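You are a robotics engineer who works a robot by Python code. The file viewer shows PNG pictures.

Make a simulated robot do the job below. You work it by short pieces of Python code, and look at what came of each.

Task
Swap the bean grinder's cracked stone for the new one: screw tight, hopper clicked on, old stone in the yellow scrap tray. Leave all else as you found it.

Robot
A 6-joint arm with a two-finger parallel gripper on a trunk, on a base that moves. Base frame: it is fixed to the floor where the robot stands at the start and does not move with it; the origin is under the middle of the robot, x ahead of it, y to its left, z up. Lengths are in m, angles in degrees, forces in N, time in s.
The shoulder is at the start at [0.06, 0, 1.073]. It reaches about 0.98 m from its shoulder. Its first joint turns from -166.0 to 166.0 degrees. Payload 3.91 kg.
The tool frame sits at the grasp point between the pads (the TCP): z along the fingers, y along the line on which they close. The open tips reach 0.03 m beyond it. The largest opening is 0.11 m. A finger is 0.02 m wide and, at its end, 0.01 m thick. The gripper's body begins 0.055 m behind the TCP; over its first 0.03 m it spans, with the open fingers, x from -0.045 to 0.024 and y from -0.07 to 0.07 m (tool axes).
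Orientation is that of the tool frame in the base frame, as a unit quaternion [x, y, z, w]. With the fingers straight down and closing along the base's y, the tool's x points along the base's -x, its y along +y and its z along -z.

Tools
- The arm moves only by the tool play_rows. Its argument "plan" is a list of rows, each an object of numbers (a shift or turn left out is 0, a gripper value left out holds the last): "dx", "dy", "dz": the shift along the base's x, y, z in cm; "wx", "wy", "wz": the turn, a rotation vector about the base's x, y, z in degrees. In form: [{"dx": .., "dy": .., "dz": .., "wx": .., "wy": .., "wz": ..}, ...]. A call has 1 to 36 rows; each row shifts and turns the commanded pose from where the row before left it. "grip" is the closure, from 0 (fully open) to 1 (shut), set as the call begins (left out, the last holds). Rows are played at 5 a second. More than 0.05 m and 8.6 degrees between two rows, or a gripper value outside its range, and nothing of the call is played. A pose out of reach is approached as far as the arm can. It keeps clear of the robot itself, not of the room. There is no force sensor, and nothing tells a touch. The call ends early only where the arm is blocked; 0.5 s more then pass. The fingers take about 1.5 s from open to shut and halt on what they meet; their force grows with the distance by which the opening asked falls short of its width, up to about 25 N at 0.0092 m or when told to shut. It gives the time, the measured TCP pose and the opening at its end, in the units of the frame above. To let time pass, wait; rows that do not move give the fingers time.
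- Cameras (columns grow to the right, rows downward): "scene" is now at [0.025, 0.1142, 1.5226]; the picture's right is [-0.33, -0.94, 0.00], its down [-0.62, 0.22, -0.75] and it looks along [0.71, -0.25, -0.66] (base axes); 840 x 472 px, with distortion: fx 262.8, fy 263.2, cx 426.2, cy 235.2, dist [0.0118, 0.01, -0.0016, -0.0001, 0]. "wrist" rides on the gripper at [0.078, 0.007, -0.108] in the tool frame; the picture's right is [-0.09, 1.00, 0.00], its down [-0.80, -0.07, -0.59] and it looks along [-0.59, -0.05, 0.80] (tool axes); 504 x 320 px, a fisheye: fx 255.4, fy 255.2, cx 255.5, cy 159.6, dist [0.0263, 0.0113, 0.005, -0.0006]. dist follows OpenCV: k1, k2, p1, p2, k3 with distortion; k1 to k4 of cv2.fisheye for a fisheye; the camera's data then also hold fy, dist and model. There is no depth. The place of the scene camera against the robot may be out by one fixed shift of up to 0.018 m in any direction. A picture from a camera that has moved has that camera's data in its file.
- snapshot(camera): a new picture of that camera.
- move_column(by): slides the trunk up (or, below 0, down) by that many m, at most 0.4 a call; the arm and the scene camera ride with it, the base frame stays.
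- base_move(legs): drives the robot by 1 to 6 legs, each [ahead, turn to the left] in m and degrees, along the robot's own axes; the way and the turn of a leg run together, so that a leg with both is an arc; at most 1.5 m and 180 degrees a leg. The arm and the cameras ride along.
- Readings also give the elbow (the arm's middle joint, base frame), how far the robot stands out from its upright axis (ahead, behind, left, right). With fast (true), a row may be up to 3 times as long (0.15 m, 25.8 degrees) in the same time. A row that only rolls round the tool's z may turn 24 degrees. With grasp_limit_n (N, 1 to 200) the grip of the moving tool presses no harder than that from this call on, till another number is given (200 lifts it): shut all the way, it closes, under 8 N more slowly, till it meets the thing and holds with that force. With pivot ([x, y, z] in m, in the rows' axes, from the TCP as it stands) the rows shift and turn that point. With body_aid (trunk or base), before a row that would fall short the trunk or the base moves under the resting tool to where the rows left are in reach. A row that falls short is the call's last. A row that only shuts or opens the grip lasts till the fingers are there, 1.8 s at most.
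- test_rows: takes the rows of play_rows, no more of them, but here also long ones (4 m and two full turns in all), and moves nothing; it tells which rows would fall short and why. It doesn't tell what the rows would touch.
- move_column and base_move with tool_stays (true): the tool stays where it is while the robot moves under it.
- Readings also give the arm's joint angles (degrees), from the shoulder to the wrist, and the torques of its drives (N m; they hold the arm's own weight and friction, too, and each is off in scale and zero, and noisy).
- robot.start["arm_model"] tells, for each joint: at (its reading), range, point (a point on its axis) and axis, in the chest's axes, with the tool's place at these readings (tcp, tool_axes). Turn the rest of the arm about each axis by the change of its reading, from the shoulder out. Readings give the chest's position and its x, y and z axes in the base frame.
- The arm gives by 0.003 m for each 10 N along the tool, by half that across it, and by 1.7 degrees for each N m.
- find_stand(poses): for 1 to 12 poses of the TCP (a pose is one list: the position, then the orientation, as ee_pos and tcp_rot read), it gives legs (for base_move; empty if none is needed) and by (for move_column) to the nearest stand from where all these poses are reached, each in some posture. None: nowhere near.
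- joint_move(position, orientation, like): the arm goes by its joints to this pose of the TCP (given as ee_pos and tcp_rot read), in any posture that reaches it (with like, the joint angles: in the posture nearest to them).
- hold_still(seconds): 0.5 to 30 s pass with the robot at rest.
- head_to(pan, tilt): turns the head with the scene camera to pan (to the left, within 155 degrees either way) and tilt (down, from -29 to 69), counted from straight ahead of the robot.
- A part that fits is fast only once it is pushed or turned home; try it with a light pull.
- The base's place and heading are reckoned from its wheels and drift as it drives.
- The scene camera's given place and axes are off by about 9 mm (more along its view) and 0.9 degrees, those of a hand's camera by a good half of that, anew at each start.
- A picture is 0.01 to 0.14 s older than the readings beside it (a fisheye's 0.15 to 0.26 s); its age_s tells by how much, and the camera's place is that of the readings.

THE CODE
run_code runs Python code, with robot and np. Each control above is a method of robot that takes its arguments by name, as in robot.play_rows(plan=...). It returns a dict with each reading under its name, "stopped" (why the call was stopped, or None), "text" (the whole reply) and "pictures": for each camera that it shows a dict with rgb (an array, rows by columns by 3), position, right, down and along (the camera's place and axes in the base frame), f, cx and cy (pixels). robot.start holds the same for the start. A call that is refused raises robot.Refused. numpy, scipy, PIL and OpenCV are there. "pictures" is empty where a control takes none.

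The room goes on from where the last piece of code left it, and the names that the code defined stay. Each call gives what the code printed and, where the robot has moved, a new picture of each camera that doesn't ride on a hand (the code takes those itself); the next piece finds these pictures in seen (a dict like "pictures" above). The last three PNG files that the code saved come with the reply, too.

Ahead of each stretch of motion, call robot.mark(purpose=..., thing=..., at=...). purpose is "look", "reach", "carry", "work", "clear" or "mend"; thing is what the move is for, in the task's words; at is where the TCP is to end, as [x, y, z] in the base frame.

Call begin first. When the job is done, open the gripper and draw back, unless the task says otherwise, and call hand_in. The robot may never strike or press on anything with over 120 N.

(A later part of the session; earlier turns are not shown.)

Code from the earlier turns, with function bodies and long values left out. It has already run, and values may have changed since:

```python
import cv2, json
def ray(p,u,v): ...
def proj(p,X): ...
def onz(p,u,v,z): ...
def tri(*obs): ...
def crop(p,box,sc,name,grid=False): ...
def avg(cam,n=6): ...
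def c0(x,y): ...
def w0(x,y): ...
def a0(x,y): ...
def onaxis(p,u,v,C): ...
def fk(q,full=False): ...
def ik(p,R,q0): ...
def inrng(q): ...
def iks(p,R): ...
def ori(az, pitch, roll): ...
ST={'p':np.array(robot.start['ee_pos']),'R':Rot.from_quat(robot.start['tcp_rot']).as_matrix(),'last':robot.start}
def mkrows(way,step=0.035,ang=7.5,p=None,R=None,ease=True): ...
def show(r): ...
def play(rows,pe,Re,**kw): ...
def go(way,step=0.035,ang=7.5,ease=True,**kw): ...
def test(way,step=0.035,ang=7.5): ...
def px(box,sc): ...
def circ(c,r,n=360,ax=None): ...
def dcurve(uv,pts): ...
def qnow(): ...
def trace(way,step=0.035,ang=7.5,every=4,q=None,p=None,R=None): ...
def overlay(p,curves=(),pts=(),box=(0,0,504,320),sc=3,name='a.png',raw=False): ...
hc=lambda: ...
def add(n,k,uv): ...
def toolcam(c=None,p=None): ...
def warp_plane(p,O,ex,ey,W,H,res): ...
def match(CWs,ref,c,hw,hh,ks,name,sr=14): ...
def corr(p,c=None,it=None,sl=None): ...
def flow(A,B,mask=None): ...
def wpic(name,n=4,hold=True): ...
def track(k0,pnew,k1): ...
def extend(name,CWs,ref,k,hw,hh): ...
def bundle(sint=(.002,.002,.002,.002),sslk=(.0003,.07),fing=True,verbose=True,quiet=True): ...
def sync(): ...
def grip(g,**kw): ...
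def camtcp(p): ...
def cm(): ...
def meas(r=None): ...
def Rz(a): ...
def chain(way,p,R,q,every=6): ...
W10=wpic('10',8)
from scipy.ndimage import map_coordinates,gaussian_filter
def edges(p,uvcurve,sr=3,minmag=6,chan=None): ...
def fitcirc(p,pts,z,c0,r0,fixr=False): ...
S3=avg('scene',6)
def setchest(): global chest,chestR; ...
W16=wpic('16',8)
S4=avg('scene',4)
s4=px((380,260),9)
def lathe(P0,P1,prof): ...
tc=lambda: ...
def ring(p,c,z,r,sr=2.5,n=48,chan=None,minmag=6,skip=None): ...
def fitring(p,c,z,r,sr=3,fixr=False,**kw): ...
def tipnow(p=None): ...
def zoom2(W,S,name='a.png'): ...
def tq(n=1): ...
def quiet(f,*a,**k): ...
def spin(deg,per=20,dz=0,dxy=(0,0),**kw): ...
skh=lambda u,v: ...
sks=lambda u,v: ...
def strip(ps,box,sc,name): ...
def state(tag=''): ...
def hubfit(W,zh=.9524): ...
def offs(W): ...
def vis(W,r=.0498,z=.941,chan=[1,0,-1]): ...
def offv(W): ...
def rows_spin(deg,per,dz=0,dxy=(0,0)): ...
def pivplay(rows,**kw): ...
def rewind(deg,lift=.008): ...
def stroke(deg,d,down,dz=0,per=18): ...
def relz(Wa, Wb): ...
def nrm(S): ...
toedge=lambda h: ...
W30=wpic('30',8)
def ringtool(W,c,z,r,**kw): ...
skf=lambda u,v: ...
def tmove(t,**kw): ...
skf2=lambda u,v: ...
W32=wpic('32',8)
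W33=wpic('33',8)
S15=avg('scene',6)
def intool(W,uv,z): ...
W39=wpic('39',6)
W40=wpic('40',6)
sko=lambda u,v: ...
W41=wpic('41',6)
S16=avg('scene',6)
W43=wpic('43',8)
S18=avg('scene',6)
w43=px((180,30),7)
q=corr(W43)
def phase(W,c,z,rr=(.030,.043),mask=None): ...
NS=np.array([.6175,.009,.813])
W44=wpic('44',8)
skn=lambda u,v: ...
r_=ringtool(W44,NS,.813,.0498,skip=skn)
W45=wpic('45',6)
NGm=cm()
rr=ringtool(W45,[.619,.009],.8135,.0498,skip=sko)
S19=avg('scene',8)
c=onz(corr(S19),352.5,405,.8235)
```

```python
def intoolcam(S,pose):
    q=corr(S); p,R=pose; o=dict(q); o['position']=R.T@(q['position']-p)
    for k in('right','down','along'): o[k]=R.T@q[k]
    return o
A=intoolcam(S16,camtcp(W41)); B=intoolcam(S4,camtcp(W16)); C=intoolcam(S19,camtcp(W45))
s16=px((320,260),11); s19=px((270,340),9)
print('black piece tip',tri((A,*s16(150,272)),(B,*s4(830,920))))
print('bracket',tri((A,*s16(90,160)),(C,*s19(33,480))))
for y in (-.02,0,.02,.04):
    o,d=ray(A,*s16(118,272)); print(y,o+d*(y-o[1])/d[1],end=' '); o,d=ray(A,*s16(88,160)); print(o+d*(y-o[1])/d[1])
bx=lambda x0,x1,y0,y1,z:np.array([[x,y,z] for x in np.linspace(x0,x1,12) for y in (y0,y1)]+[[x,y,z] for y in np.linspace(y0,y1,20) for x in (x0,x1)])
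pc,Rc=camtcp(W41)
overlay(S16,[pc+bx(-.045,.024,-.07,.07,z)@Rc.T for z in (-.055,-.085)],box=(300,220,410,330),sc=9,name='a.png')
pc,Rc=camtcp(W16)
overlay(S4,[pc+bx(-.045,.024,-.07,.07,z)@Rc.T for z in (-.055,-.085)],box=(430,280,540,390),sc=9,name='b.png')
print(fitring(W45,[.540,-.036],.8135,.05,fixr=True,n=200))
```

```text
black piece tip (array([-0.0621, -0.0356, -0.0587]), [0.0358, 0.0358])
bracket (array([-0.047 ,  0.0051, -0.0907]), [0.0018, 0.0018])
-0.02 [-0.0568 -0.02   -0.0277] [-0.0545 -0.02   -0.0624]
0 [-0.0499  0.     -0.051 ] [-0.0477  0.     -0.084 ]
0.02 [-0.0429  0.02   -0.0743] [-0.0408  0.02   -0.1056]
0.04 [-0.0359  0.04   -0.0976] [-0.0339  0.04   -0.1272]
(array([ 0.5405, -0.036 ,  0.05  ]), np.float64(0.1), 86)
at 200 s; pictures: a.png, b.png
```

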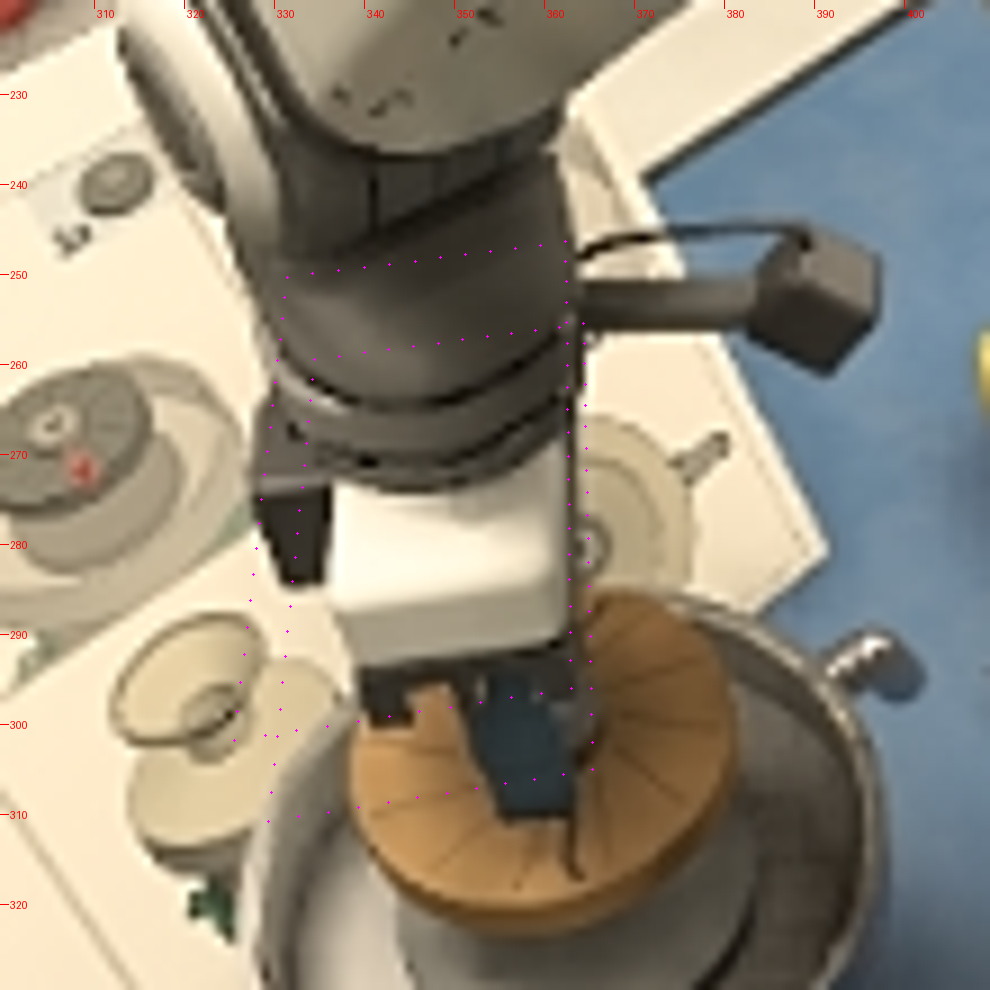

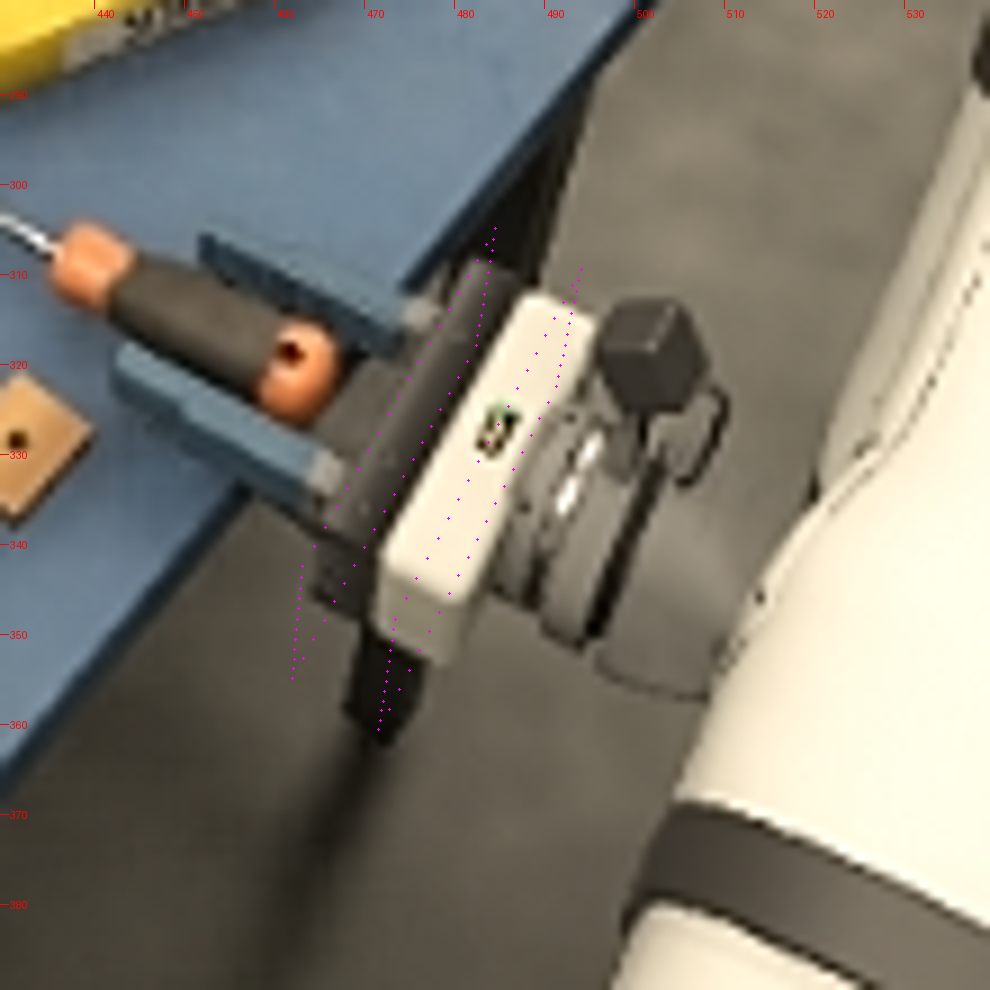

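```python
NS=np.array([.5405,-.036,.8135]); RN=ori(-70,90,0)
robot.mark(purpose='mend',thing='new stone',at=[NS[0],NS[1],.833])
way=[([.615,.012,.875],ori(30,90,0)),([.585,.005,.895],ori(-25,90,0)),([NS[0],NS[1],.885],RN)]
trace(way,ang=8.3)
go(way,ang=8.3,grip=0)
W46=wpic('46',8); show(ST['last']); crop(W46,(130,0,400,220),4,'a.png',True)
skw=lambda u,v:v>112 and (u<180 or u>348)
print(*ringtool(W46,NS,.8235,.016)); r_=ringtool(W46,NS,.8135,.0498,skip=skw); print(*r_); print('new',phase(W46,r_[2],.8135,rr=(.03,.036,.043),mask=skw))
```

```text
0 [0.618 0.01  0.853] [-50.  32. 130.  -0.  19. -28.] True 0.0 cam [ 0.558 -0.04   0.961]
4 [0.603 0.009 0.883] [-50.  26. 132.  -0.  22.   4.] True 0.0 cam [ 0.525 -0.001  0.991]
8 [0.585 0.005 0.895] [-50.  23. 135.  -0.  22.  37.] True 0.0 cam [0.514 0.038 1.003]
12 [ 0.553 -0.025  0.888] [-46.  21. 142.  -0.  17.  66.] True 0.0 cam [0.511 0.041 0.996]
14 [ 0.54  -0.036  0.885] [-44.  21. 144.  -0.  16.  76.] True 0.0 cam [0.514 0.037 0.993]
t 203.6 stop None pos [ 0.5398 -0.0358  0.885 ] err mm [-0.7  0.2  0. ] rot err [ 0.16 -0.09  0.  ] gap 0.1097 
   q [-44.2, 19.9, 0.0, 144.1, 0.7, 16.0, 75.2] tau [-1.44, -12.74, 0.08, -5.3, -0.02, 0.07, -0.28]
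t 204.1 stop None pos [ 0.5397 -0.0357  0.8851] err mm [-0.8  0.3  0.1] rot err [ 0.13 -0.04  0.15] gap 0.1097 
   q [-44.2, 19.9, 0.0, 144.1, 0.6, 16.0, 75.2] tau [-1.43, -13.04, -0.22, -4.44, 0.01, -0.04, -0.36]
[-0.0025 -0.0009  0.0634] [-0.0016 -0.0009  0.0616] [ 0.5394 -0.0374  0.0158] 0.1 130
[-0.0021 -0.0008  0.0726] [-0.0016 -0.0008  0.0716] [ 0.5395 -0.0374  0.0495] 0.09 160
new [(28.0, 0.96), (24.8, 0.94), (22.2, 0.94)]
at 204 s; pictures: scene, a.png
```

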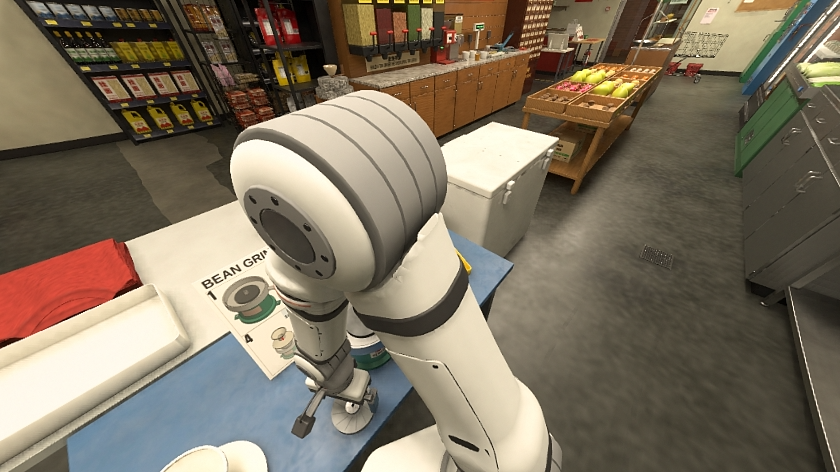

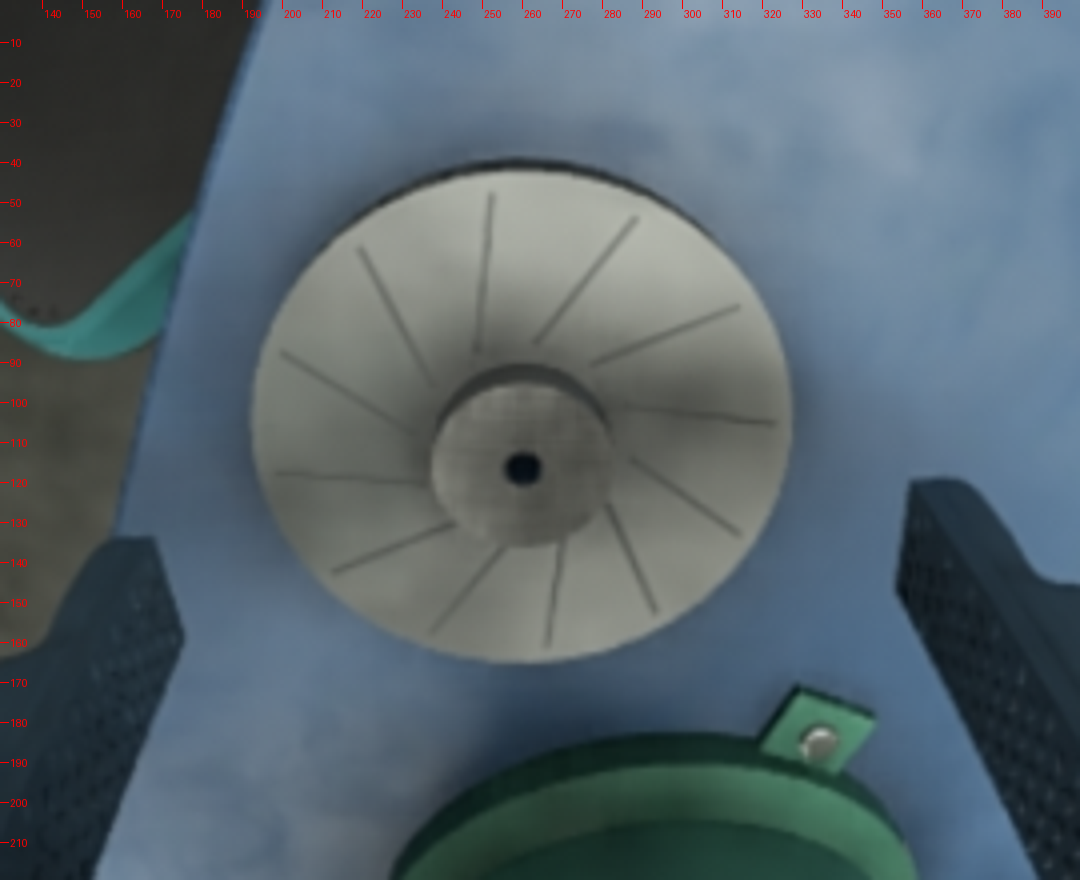

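```python
tmove([-.0019,-.001,.0512],step=.013)
W47=wpic('47',6); show(ST['last']); crop(W47,(130,20,400,240),4,'a.png',True)
skw=lambda u,v:v>112 and (u<186 or u>340)
r_=ringtool(W47,NS,.8135,.0498,skip=skw); print(*r_)
```

```text
t 205.5 stop None pos [ 0.5403 -0.0373  0.8365] err mm [0.1 0.8 2.7] rot err [ 0.14  0.03 -0.18] gap 0.1097 
   q [-43.9, 29.2, 0.0, 143.8, 1.4, 7.0, 74.5] tau [-0.3, -14.14, -0.05, -2.99, 0.11, -0.01, -0.37]
t 206.0 stop None pos [ 0.5402 -0.0374  0.8366] err mm [-0.   0.7  2.8] rot err [ 0.14  0.04 -0.19] gap 0.1097 
   q [-43.8, 29.2, 0.0, 143.8, 1.4, 7.0, 74.5] tau [-1.32, -15.46, -0.23, -3.7, 0.04, 0.03, -0.3]
[-0.0002 -0.0005  0.0225] [-0.0006 -0.0006  0.0231] [ 0.5398 -0.0381  0.0501] 0.07 93
at 206 s; pictures: scene, a.png
```

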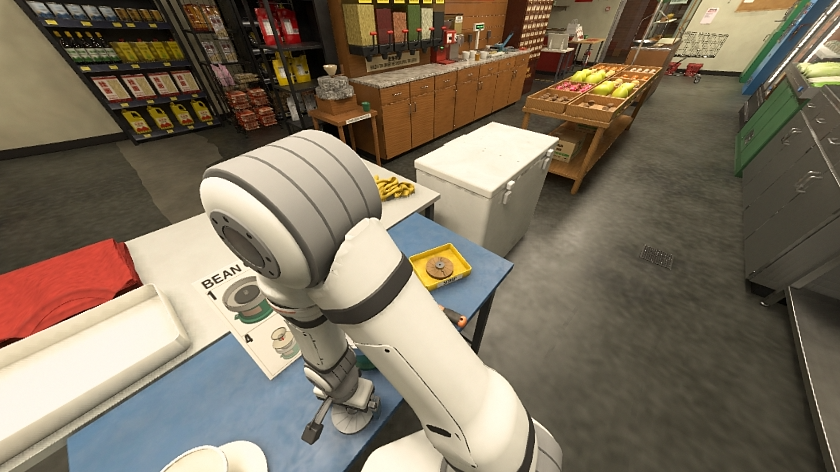

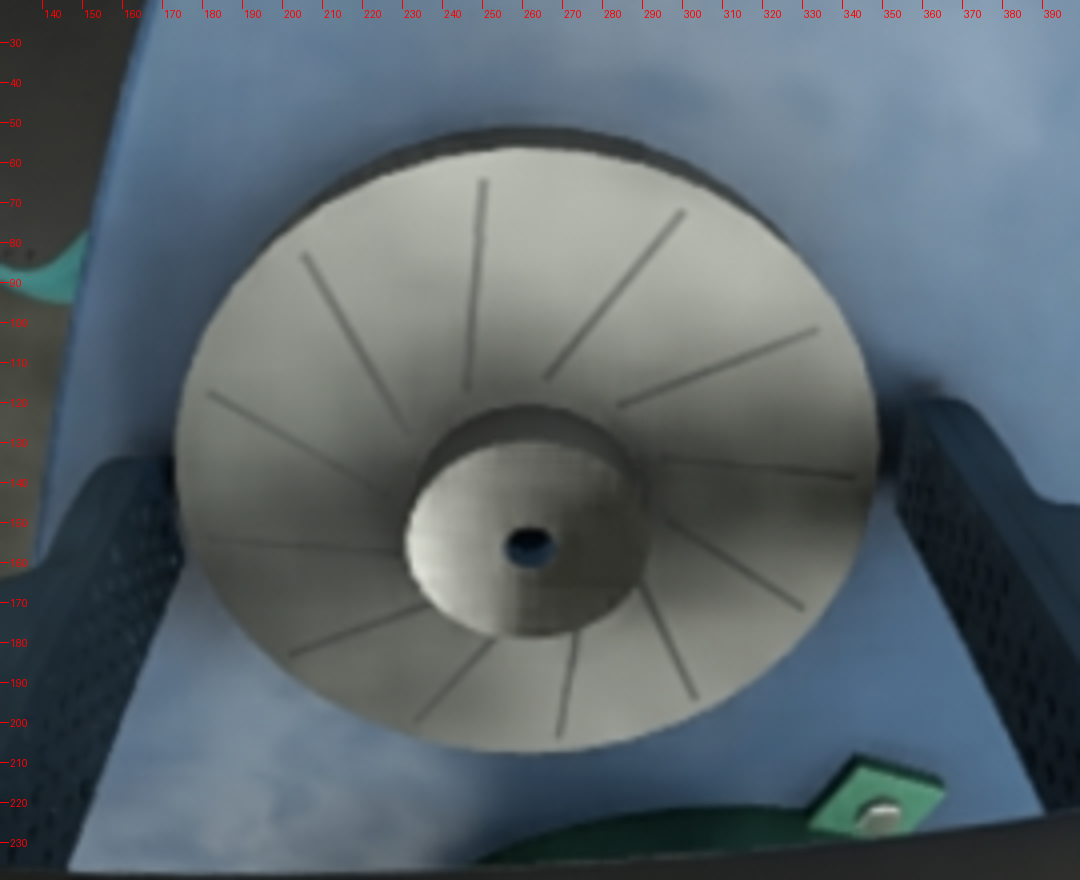

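```python
tmove([0,-.0003,.0027])
r=grip(1.0,grasp_limit_n=7)
if abs(r['finger_gap']-.1)<.004: r=grip(1.0,grasp_limit_n=25)
W48=wpic('48',6); show(ST['last']); crop(W48,(130,20,400,240),4,'a.png',True)
skw=lambda u,v:v>112 and (u<190 or u>336)
r_=ringtool(W48,NS,.8135,.0498,skip=skw); print(*r_); NT=r_[0]
ph=phase(W48,r_[2],.8135,rr=(.03,.036,.043),mask=skw); print(ph); NGm=cm()
```

```text
t 206.6 stop None pos [ 0.5403 -0.0377  0.8322] err mm [0.4 0.5 1.1] rot err [ 0.2   0.05 -0.2 ] gap 0.1097 
   q [-43.8, 29.9, 0.0, 143.8, 1.5, 6.5, 74.4] tau [-1.07, -15.94, 0.22, -3.14, 0.07, -0.05, -0.37]
t 207.9 stop None pos [ 0.5403 -0.0377  0.8324] err mm [0.4 0.5 1.3] rot err [ 0.2   0.07 -0.18] gap 0.0979 
   q [-43.8, 29.8, 0.0, 143.7, 1.5, 6.6, 74.4] tau [-0.93, -15.34, 0.08, -3.38, 0.1, 0.09, -0.35]
t 208.4 stop None pos [ 0.5403 -0.0377  0.8324] err mm [0.4 0.5 1.3] rot err [ 0.2   0.06 -0.18] gap 0.0975 
   q [-43.8, 29.8, 0.0, 143.7, 1.5, 6.6, 74.4] tau [-1.1, -15.18, 0.0, -3.1, 0.29, -0.21, -0.39]
t 208.9 stop None pos [ 0.5404 -0.0377  0.8324] err mm [0.5 0.5 1.3] rot err [ 0.2   0.06 -0.2 ] gap 0.0974 
   q [-43.8, 29.8, 0.0, 143.7, 1.5, 6.6, 74.4] tau [-0.88, -15.11, -0.06, -2.93, 0.04, -0.25, -0.35]
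[-0.0003  0.0002  0.0195] [0.0001 0.0002 0.0189] [ 0.5405 -0.0375  0.0495] 0.13 113
[(27.9, 0.94), (24.7, 0.93), (22.0, 0.95)]
at 209 s; pictures: scene, a.png
```

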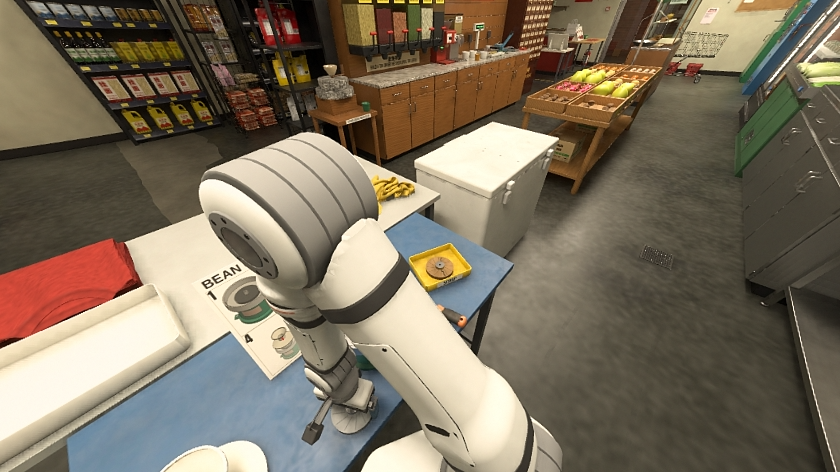

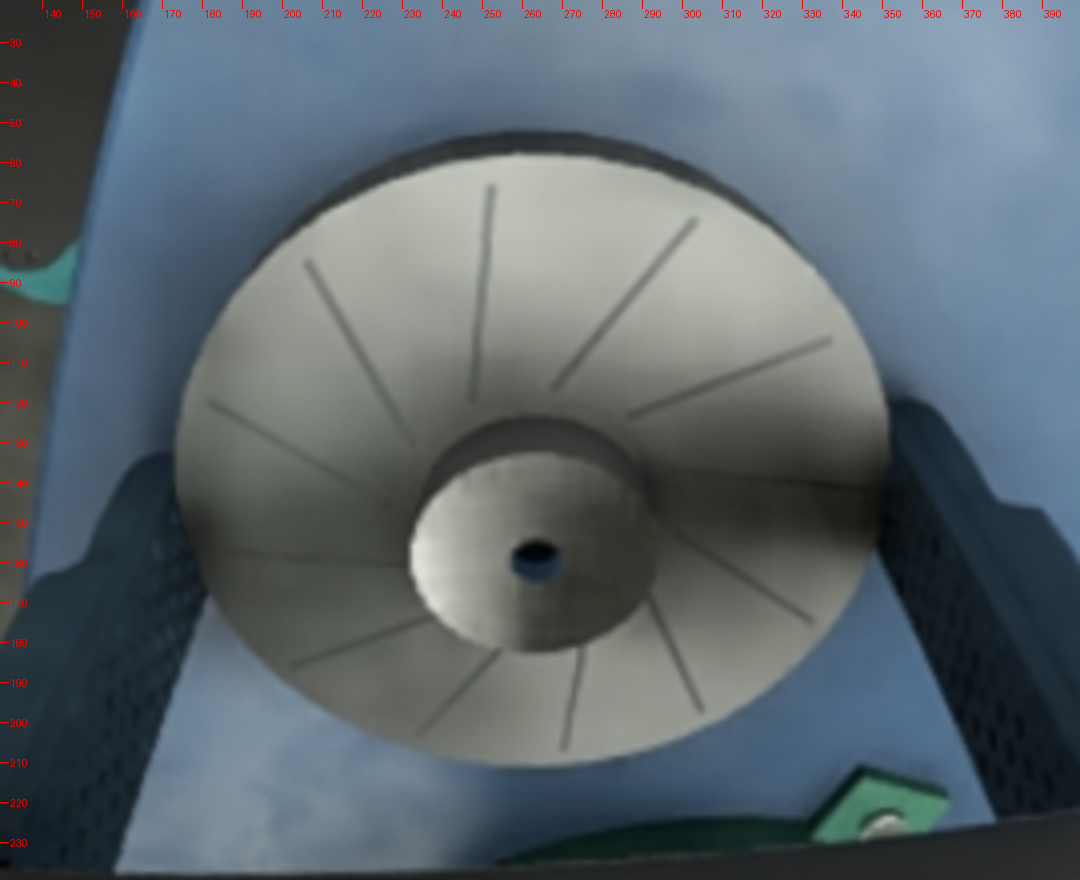

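```python
AX0=np.array([.619,-.181]); RN1=Rz(-16)@ST['R']
robot.mark(purpose='carry',thing='new stone',at=[AX0[0],AX0[1],.961])
way=[(ST['p']+[0,0,.03],None,.02),([.545,-.035,.96],None),([.565,-.07,1.005],Rz(-6)@ST['R']),([.61,-.165,1.008],RN1),([AX0[0],AX0[1],.988],RN1,.015)]
trace(way,every=2)
go(way,step=.035)
W49=wpic('49',8); show(ST['last']); crop(W49,(60,0,460,240),3,'a.png',True); crop(W32,(60,0,460,240),3,'b.png',True)
```

```text
0 [ 0.54  -0.038  0.841] [-44.  29. 144.  -0.   8.  76.] True 0.0 cam [0.513 0.035 0.949]
2 [ 0.542 -0.037  0.895] [-44.  19. 144.  -0.  18.  76.] True 0.0 cam [0.515 0.036 1.003]
4 [ 0.546 -0.037  0.963] [-44.   8. 141.  -0.  31.  76.] True 0.0 cam [0.52  0.036 1.071]
6 [ 0.57  -0.082  1.005] [-36.   5. 135.  -0.  40.  75.] True 0.0 cam [ 0.553 -0.006  1.113]
8 [ 0.6   -0.144  1.007] [-27.   9. 129.  -0.  42.  72.] True 0.0 cam [ 0.592 -0.067  1.115]
10 [ 0.617 -0.177  0.993] [-23.  14. 126.  -0.  41.  70.] True 0.0 cam [ 0.611 -0.099  1.101]
11 [ 0.619 -0.181  0.988] [-22.  15. 125.  -0.  40.  70.] True 0.0 cam [ 0.614 -0.103  1.096]
t 211.8 stop None pos [ 0.619  -0.1796  0.9905] err mm [-0.   1.4  2.5] rot err [ 0.28  0.18 -0.09] gap 0.0974 
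   q [-22.2, 14.2, 0.0, 125.2, 0.2, 40.8, 69.8] tau [-1.06, -15.46, -0.33, -8.51, -0.03, 0.06, -0.31]
t 212.3 stop None pos [ 0.6188 -0.1798  0.9908] err mm [-0.2  1.2  2.8] rot err [ 0.28  0.16 -0.1 ] gap 0.0974 
   q [-22.1, 14.1, 0.0, 125.2, 0.3, 40.8, 69.8] tau [-0.97, -15.54, 0.06, -8.64, 0.12, 0.02, -0.36]
at 212 s; pictures: scene, a.png, b.png
```

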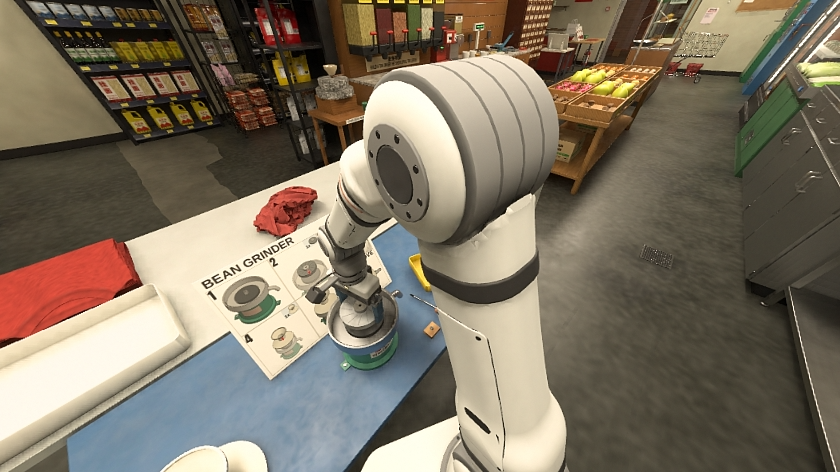

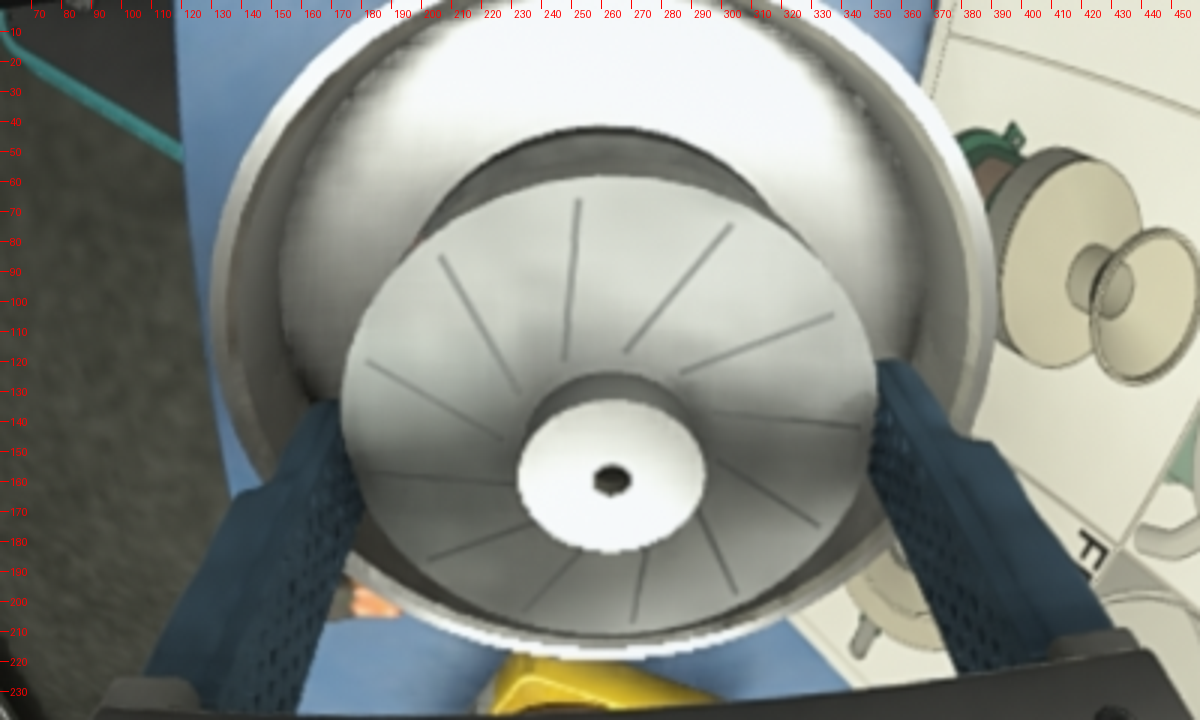

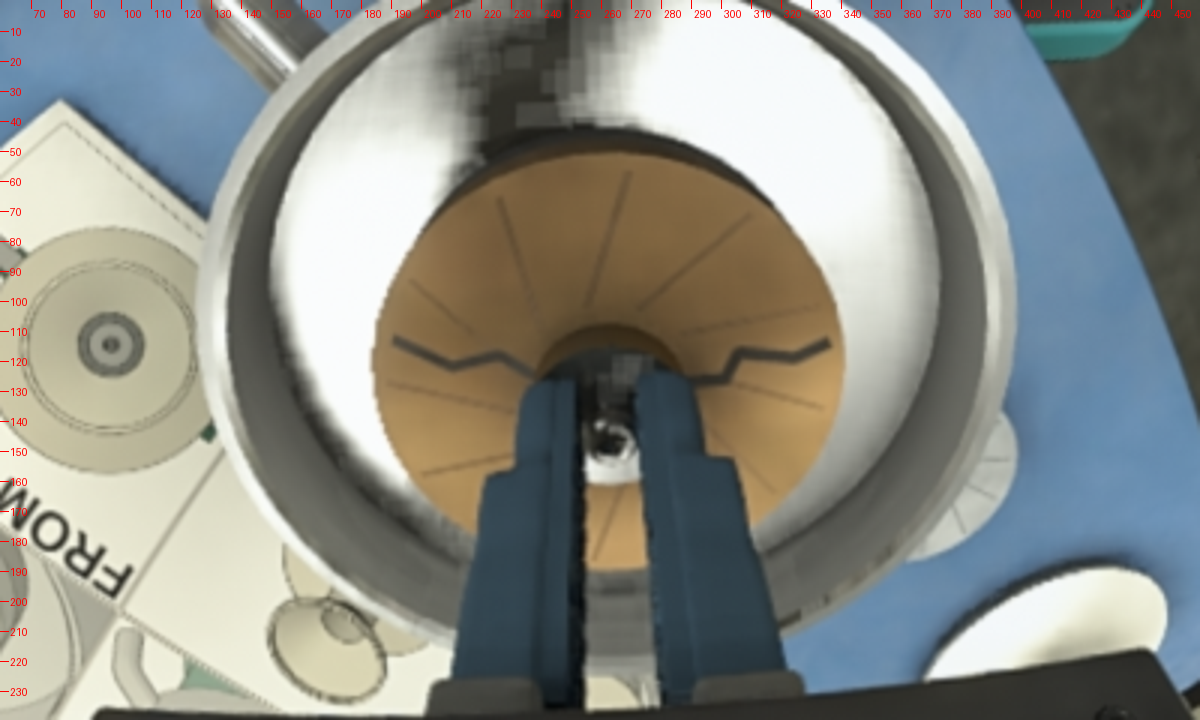

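```python
def fingmask(gap):
    T=tc(); m=np.zeros((320,504),np.uint8)
    for s in (-1,1):
        P=np.array([[x,s*(gap/2+t),z] for x in (-.012,.012) for t in (-.002,.022) for z in (.031,0,-.03,-.055)])
        cv2.fillConvexPoly(m,cv2.convexHull(proj(T,P).astype(np.int32)),1)
    m[228:]=1
    return lambda u,v:m[int(round(v)),int(round(u))]>0
ZR=.9445
for n,W,g,zs in [('30',W30,.027,1),('33',W33,.01,1),('39',W39,.05,1),('32',W32,.01,1),('40',W40,.032,1),('43',W43,.05,0),('49',W49,.097,0)]:
    fm=fingmask(g); r1=ringtool(W,AX0,ZR,.0880,skip=fm,sr=2.5)
    s=ringtool(W,AX0,.941,.0498,chan=[1,0,-1],skip=fm) if zs else None
    print(n,'rim',(r1[0]*1000).round(1),r1[2],r1[3],r1[4],'stone',(s[0]*1000).round(1) if zs else '')
overlay(W49,[circ([r1[2][0],r1[2][1],ZR],r1[2][2],120)],box=(100,0,420,240),sc=4,name='a.png')
```

```text
30 rim [-2.  -0.1 67.8] [ 0.6189 -0.1813  0.0879] 0.11 91 stone [-1.8 -0.1 71. ]
33 rim [-0.3 -0.3 71.2] [ 0.6181 -0.1794  0.0874] 0.12 96 stone [-0.1 -0.3 74.6]
39 rim [-1.2 -1.6 56.5] [ 0.6194 -0.181   0.0876] 0.13 92 stone [-1.1 -1.7 59.3]
32 rim [-1.4  0.3 38.7] [ 0.6189 -0.1793  0.0879] 0.12 96 stone [-1.2  0.3 41.7]
40 rim [-0.3  1.1 28.1] [ 0.6197 -0.1793  0.0883] 0.12 83 stone [ 0.2  0.2 31. ]
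43 rim [-0.9  3.2 71. ] [ 0.619  -0.1806  0.0872] 0.15 96 stone 
49 rim [-1.9 -0.5 46.4] [ 0.6184 -0.1814  0.088 ] 0.11 97 stone
at 212 s; pictures: a.png
```

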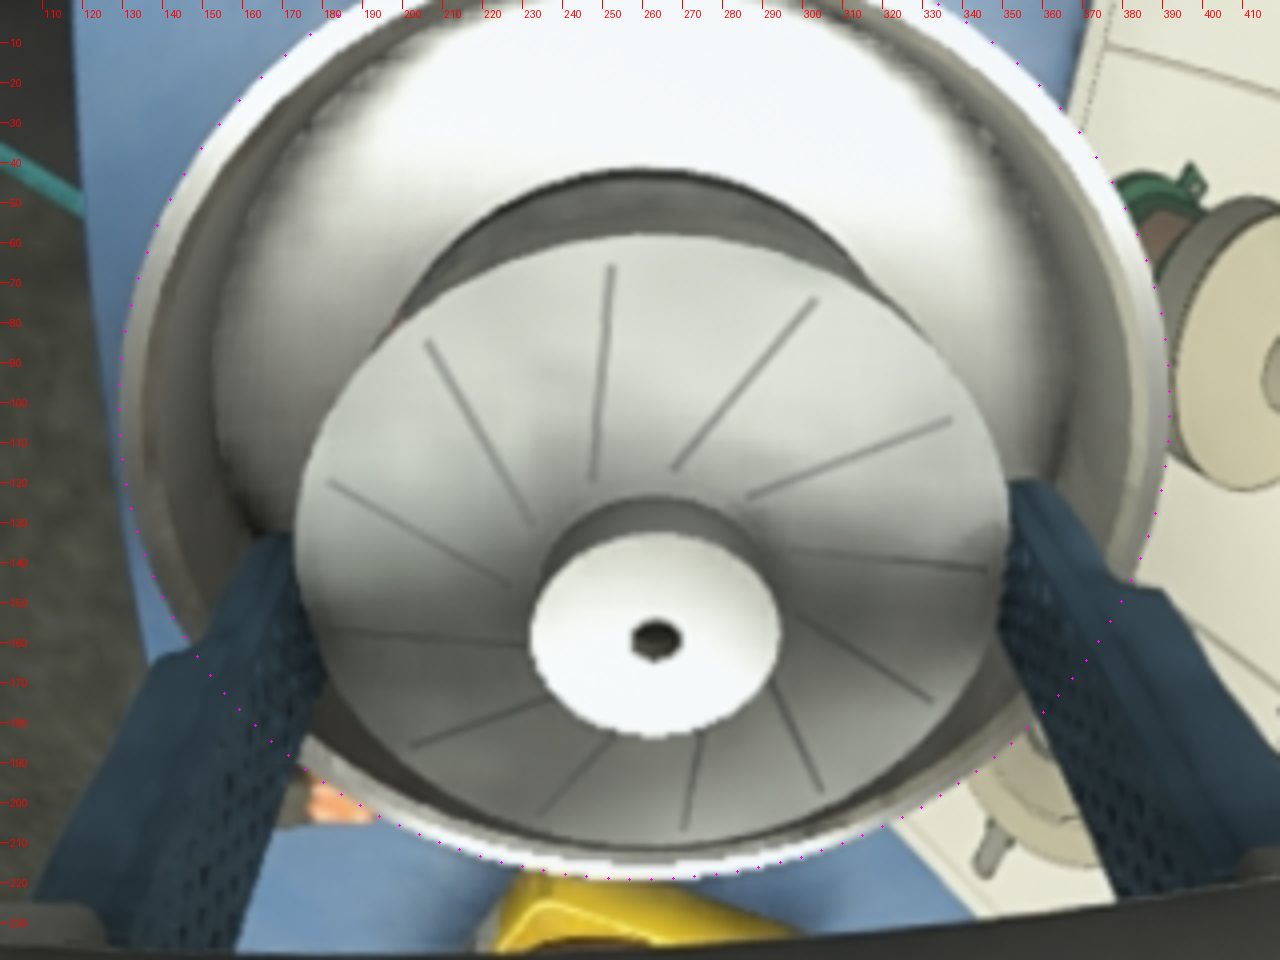

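```python
fmS=fingmask(.097)
def stonefit(W):
    pc,Rc=camtcp(W); c=pc+Rc@NT; s=ringtool(W,c,c[2],.0498,skip=fmS)[0]
    r=ringtool(W,AX0,ZR,.0880,skip=fmS,sr=3)[0]+[.0002,0,.0031]
    print('stone',(s*1000).round(1),'seat',(r*1000).round(1),'to go',((r-s)*1000).round(1),'tau',tq(),'cmdz',round(ST['p'][2],4),'z',round(pc[2],4)); return r-s
d=stonefit(W49)
quiet(tmove,[d[0],d[1],.009],step=.005)
W50=wpic('50',6); d=stonefit(W50)
```

```text
stone [-0.4  0.1 19.6] seat [-1.7 -0.4 49.5] to go [-1.3 -0.5 29.9] tau [ -0.97 -15.54  -8.64   0.12   0.02  -0.36] cmdz 0.988 z 0.9908
stone [-0.3  0.1 19.4] seat [ 0.3 -0.8 40.5] to go [ 0.6 -0.9 21. ] tau [ -1.16 -15.14  -8.47   0.02  -0.01  -0.3 ] cmdz 0.979 z 0.9822
at 214 s; pictures: scene
```

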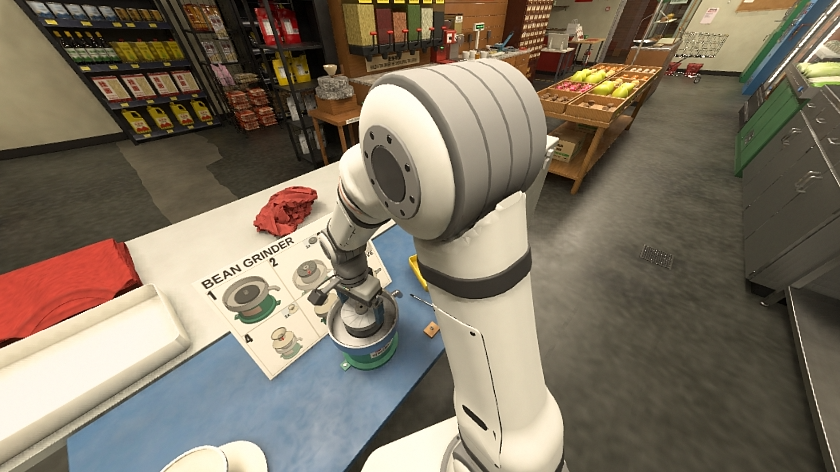

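```python
robot.mark(purpose='work',thing='new stone',at=[AX0[0],AX0[1],.961])
p=ST['p']+ST['R']@np.array([d[0]*.7,d[1],0])
quiet(go,[(p+[0,0,-.001],None,.001),(p+[0,0,-.005],None,.002)],ease=False)
W51=wpic('51',6); d=stonefit(W51)
```

```text
stone [-0.3  0.1 19.5] seat [ 0.4  0.6 34.5] to go [ 0.7  0.5 15. ] tau [ -1.36 -15.6   -8.35   0.05  -0.02  -0.3 ] cmdz 0.974 z 0.9752
at 215 s; pictures: scene
```

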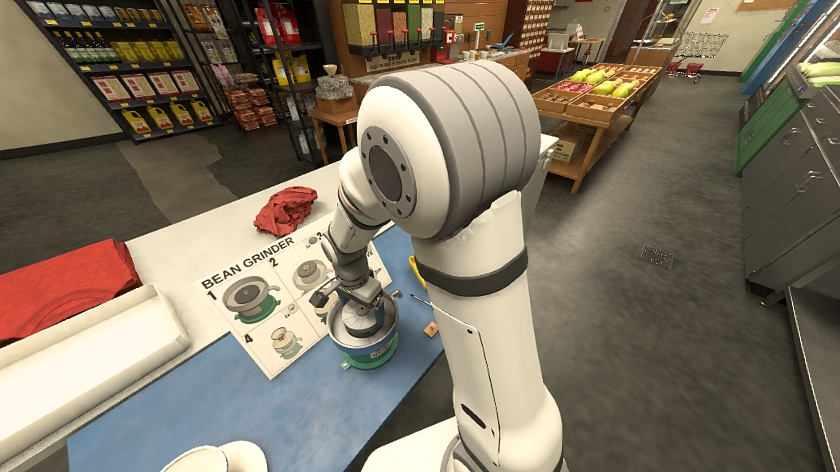

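```python
for dz in (.004,.004,.004,.003):
    quiet(go,[(ST['p']+[0,0,-dz],None)],step=.002,ease=False); print(round(cm()[0][2],4),tq())
    if tq()[2]>-6.8 and tq()[1]>-13.8: break
W52=wpic('52',6); d=stonefit(W52); crop(W52,(100,0,420,240),4,'a.png',True)
```

```text
0.9717 [  0.46 -15.61  -7.63  -0.24  -0.03  -0.35]
0.9673 [ -0.9  -15.27  -7.97   0.06   0.29  -0.34]
0.9646 [ -0.08 -14.91  -6.84  -0.39   0.18  -0.3 ]
0.9611 [ -0.85 -13.05  -6.88   0.26  -0.12  -0.5 ]
stone [-0.3  0.1 19.3] seat [ 0.2  1.  20. ] to go [0.5 0.8 0.6] tau [ -0.9  -14.07  -6.76  -0.31   0.13  -0.23] cmdz 0.959 z 0.9611
at 219 s; pictures: scene, a.png
```

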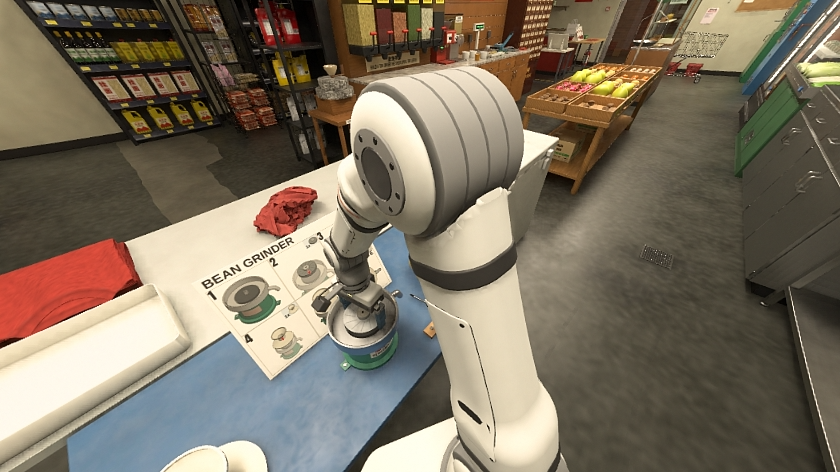

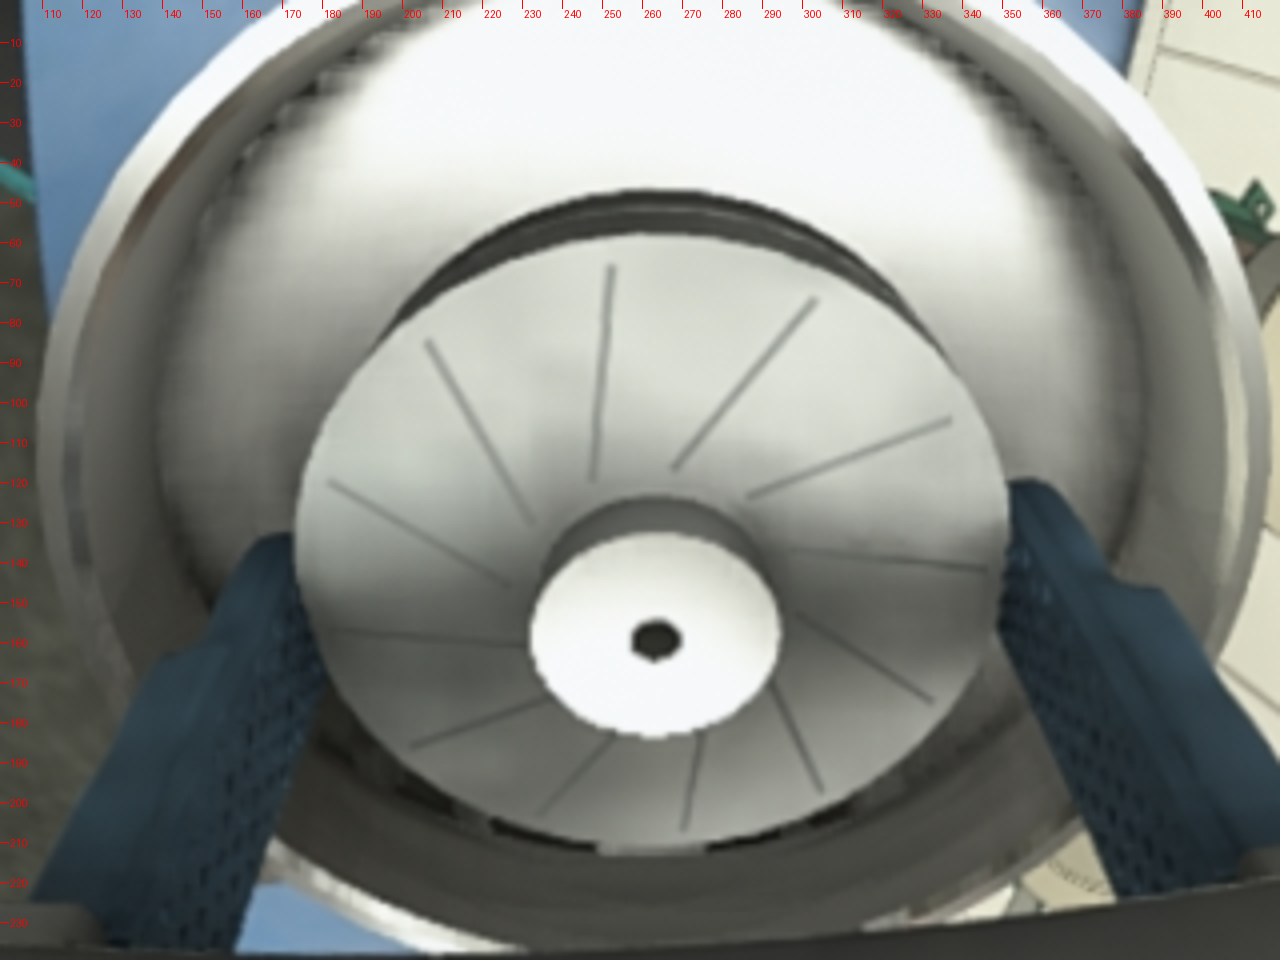

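```python
quiet(tmove,[.0005,.0008,.0005]); quiet(go,[(ST['p']+[0,0,-.004],None)],step=.002,ease=False)
W53=wpic('53',6); d=stonefit(W53)
```

```text
stone [-0.3  0.1 19.2] seat [ 0.3  0.9 19.8] to go [0.5 0.7 0.7] tau [-0.93 -9.89 -5.02  0.03 -0.15 -0.56] cmdz 0.9545 z 0.9609
at 220 s; pictures: scene
```

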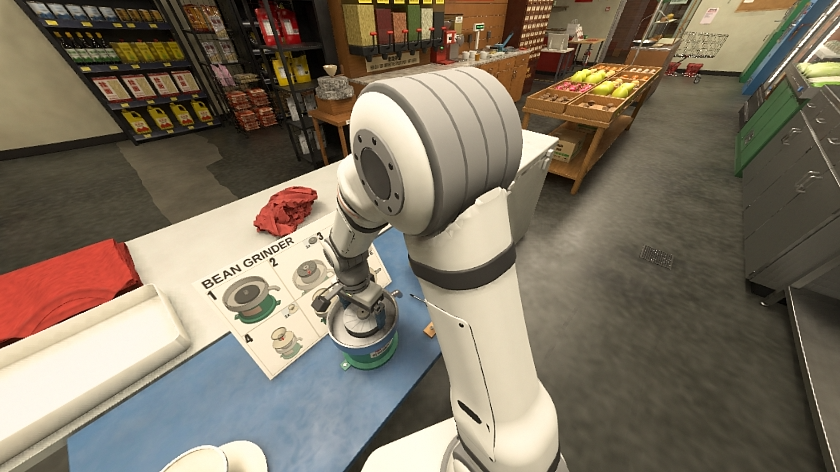

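```python
quiet(go,[(ST['p']+[0,0,.0055],None)],step=.003,ease=False)
W54=wpic('54',6); d=stonefit(W54)
```

```text
stone [-0.3  0.1 19.2] seat [ 0.3  0.8 20.7] to go [0.6 0.7 1.5] tau [ -1.1  -16.12  -8.02   0.03  -0.05  -0.35] cmdz 0.96 z 0.9611
at 221 s; pictures: scene
```

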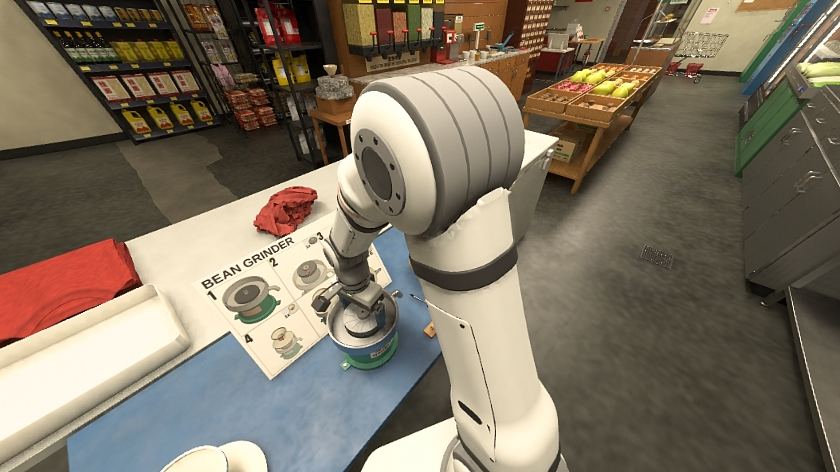

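```python
p=ST['p']+ST['R']@np.array([.0005,.0006,0])
quiet(go,[(p,None,.001),(p+[0,0,-.002],None,.002)],ease=False)
W55=wpic('55',6); d=stonefit(W55)
```

```text
stone [-0.3  0.1 19.1] seat [-1.   0.6 19.7] to go [-0.7  0.5  0.6] tau [ -1.63 -14.16  -7.24  -0.16   0.21  -0.23] cmdz 0.958 z 0.9613
at 223 s; pictures: scene
```

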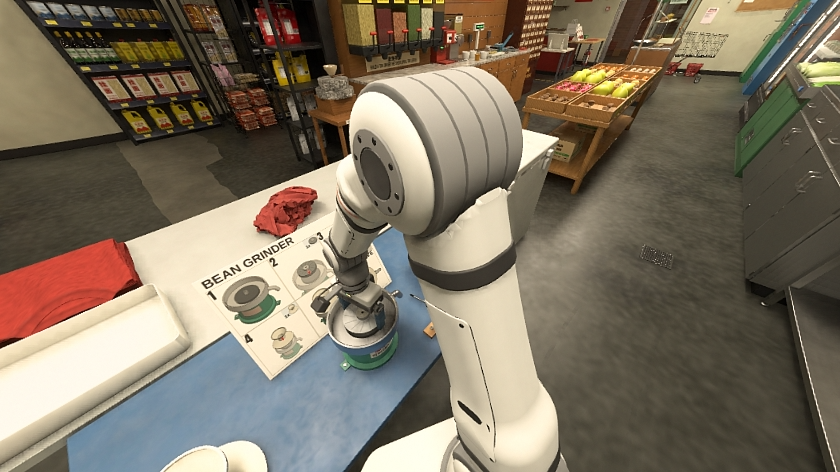

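```python
robot.mark(purpose='clear',thing='new stone',at=[.619,-.181,1.01])
grip(0.0,grasp_limit_n=200)
go([(ST['p']+[0,0,.025],None,.012),(ST['p']+[0,0,.055],Rz(15)@ST['R'])])
W56=wpic('56',8); crop(W56,(100,0,420,240),4,'a.png',True)
fm=fingmask(.11)
r=ringtool(W56,AX0,ZR,.0880,skip=fm,sr=3)[0]; s=ringtool(W56,AX0,.941,.0498,skip=fm)[0]; h=ringtool(W56,AX0,.9524,.0161,skip=fm)[0]
print((r*1000).round(1),(s*1000).round(1),(h*1000).round(1))
S20=avg('scene',6); strip([S3,S15,S20],(335,285,395,345),8,'b.png')
```

```text
t 223.4 stop None pos [ 0.6174 -0.1793  0.9593] err mm [-1.6  1.6  1.3] rot err [ 0.33  0.14 -0.01] gap 0.11 
   q [-22.0, 17.6, 0.0, 126.7, 0.3, 35.9, 69.5] tau [-0.42, -15.05, 0.14, -7.18, 0.03, -0.05, -0.34]
t 225.1 stop None pos [ 0.6182 -0.1805  1.0146] err mm [-0.8  0.3  1.6] rot err [ 0.12  0.04 -0.01] gap 0.11 
   q [-22.2, 11.7, 0.0, 124.0, 0.2, 44.5, 54.9] tau [-1.15, -13.17, 0.16, -8.43, -0.03, 0.08, -0.31]
[-1.7 -0.6 70.1] [-0.9 -0.9 72.6] [-1.6 -1.  64.2]
at 226 s; pictures: scene, a.png, b.png
```

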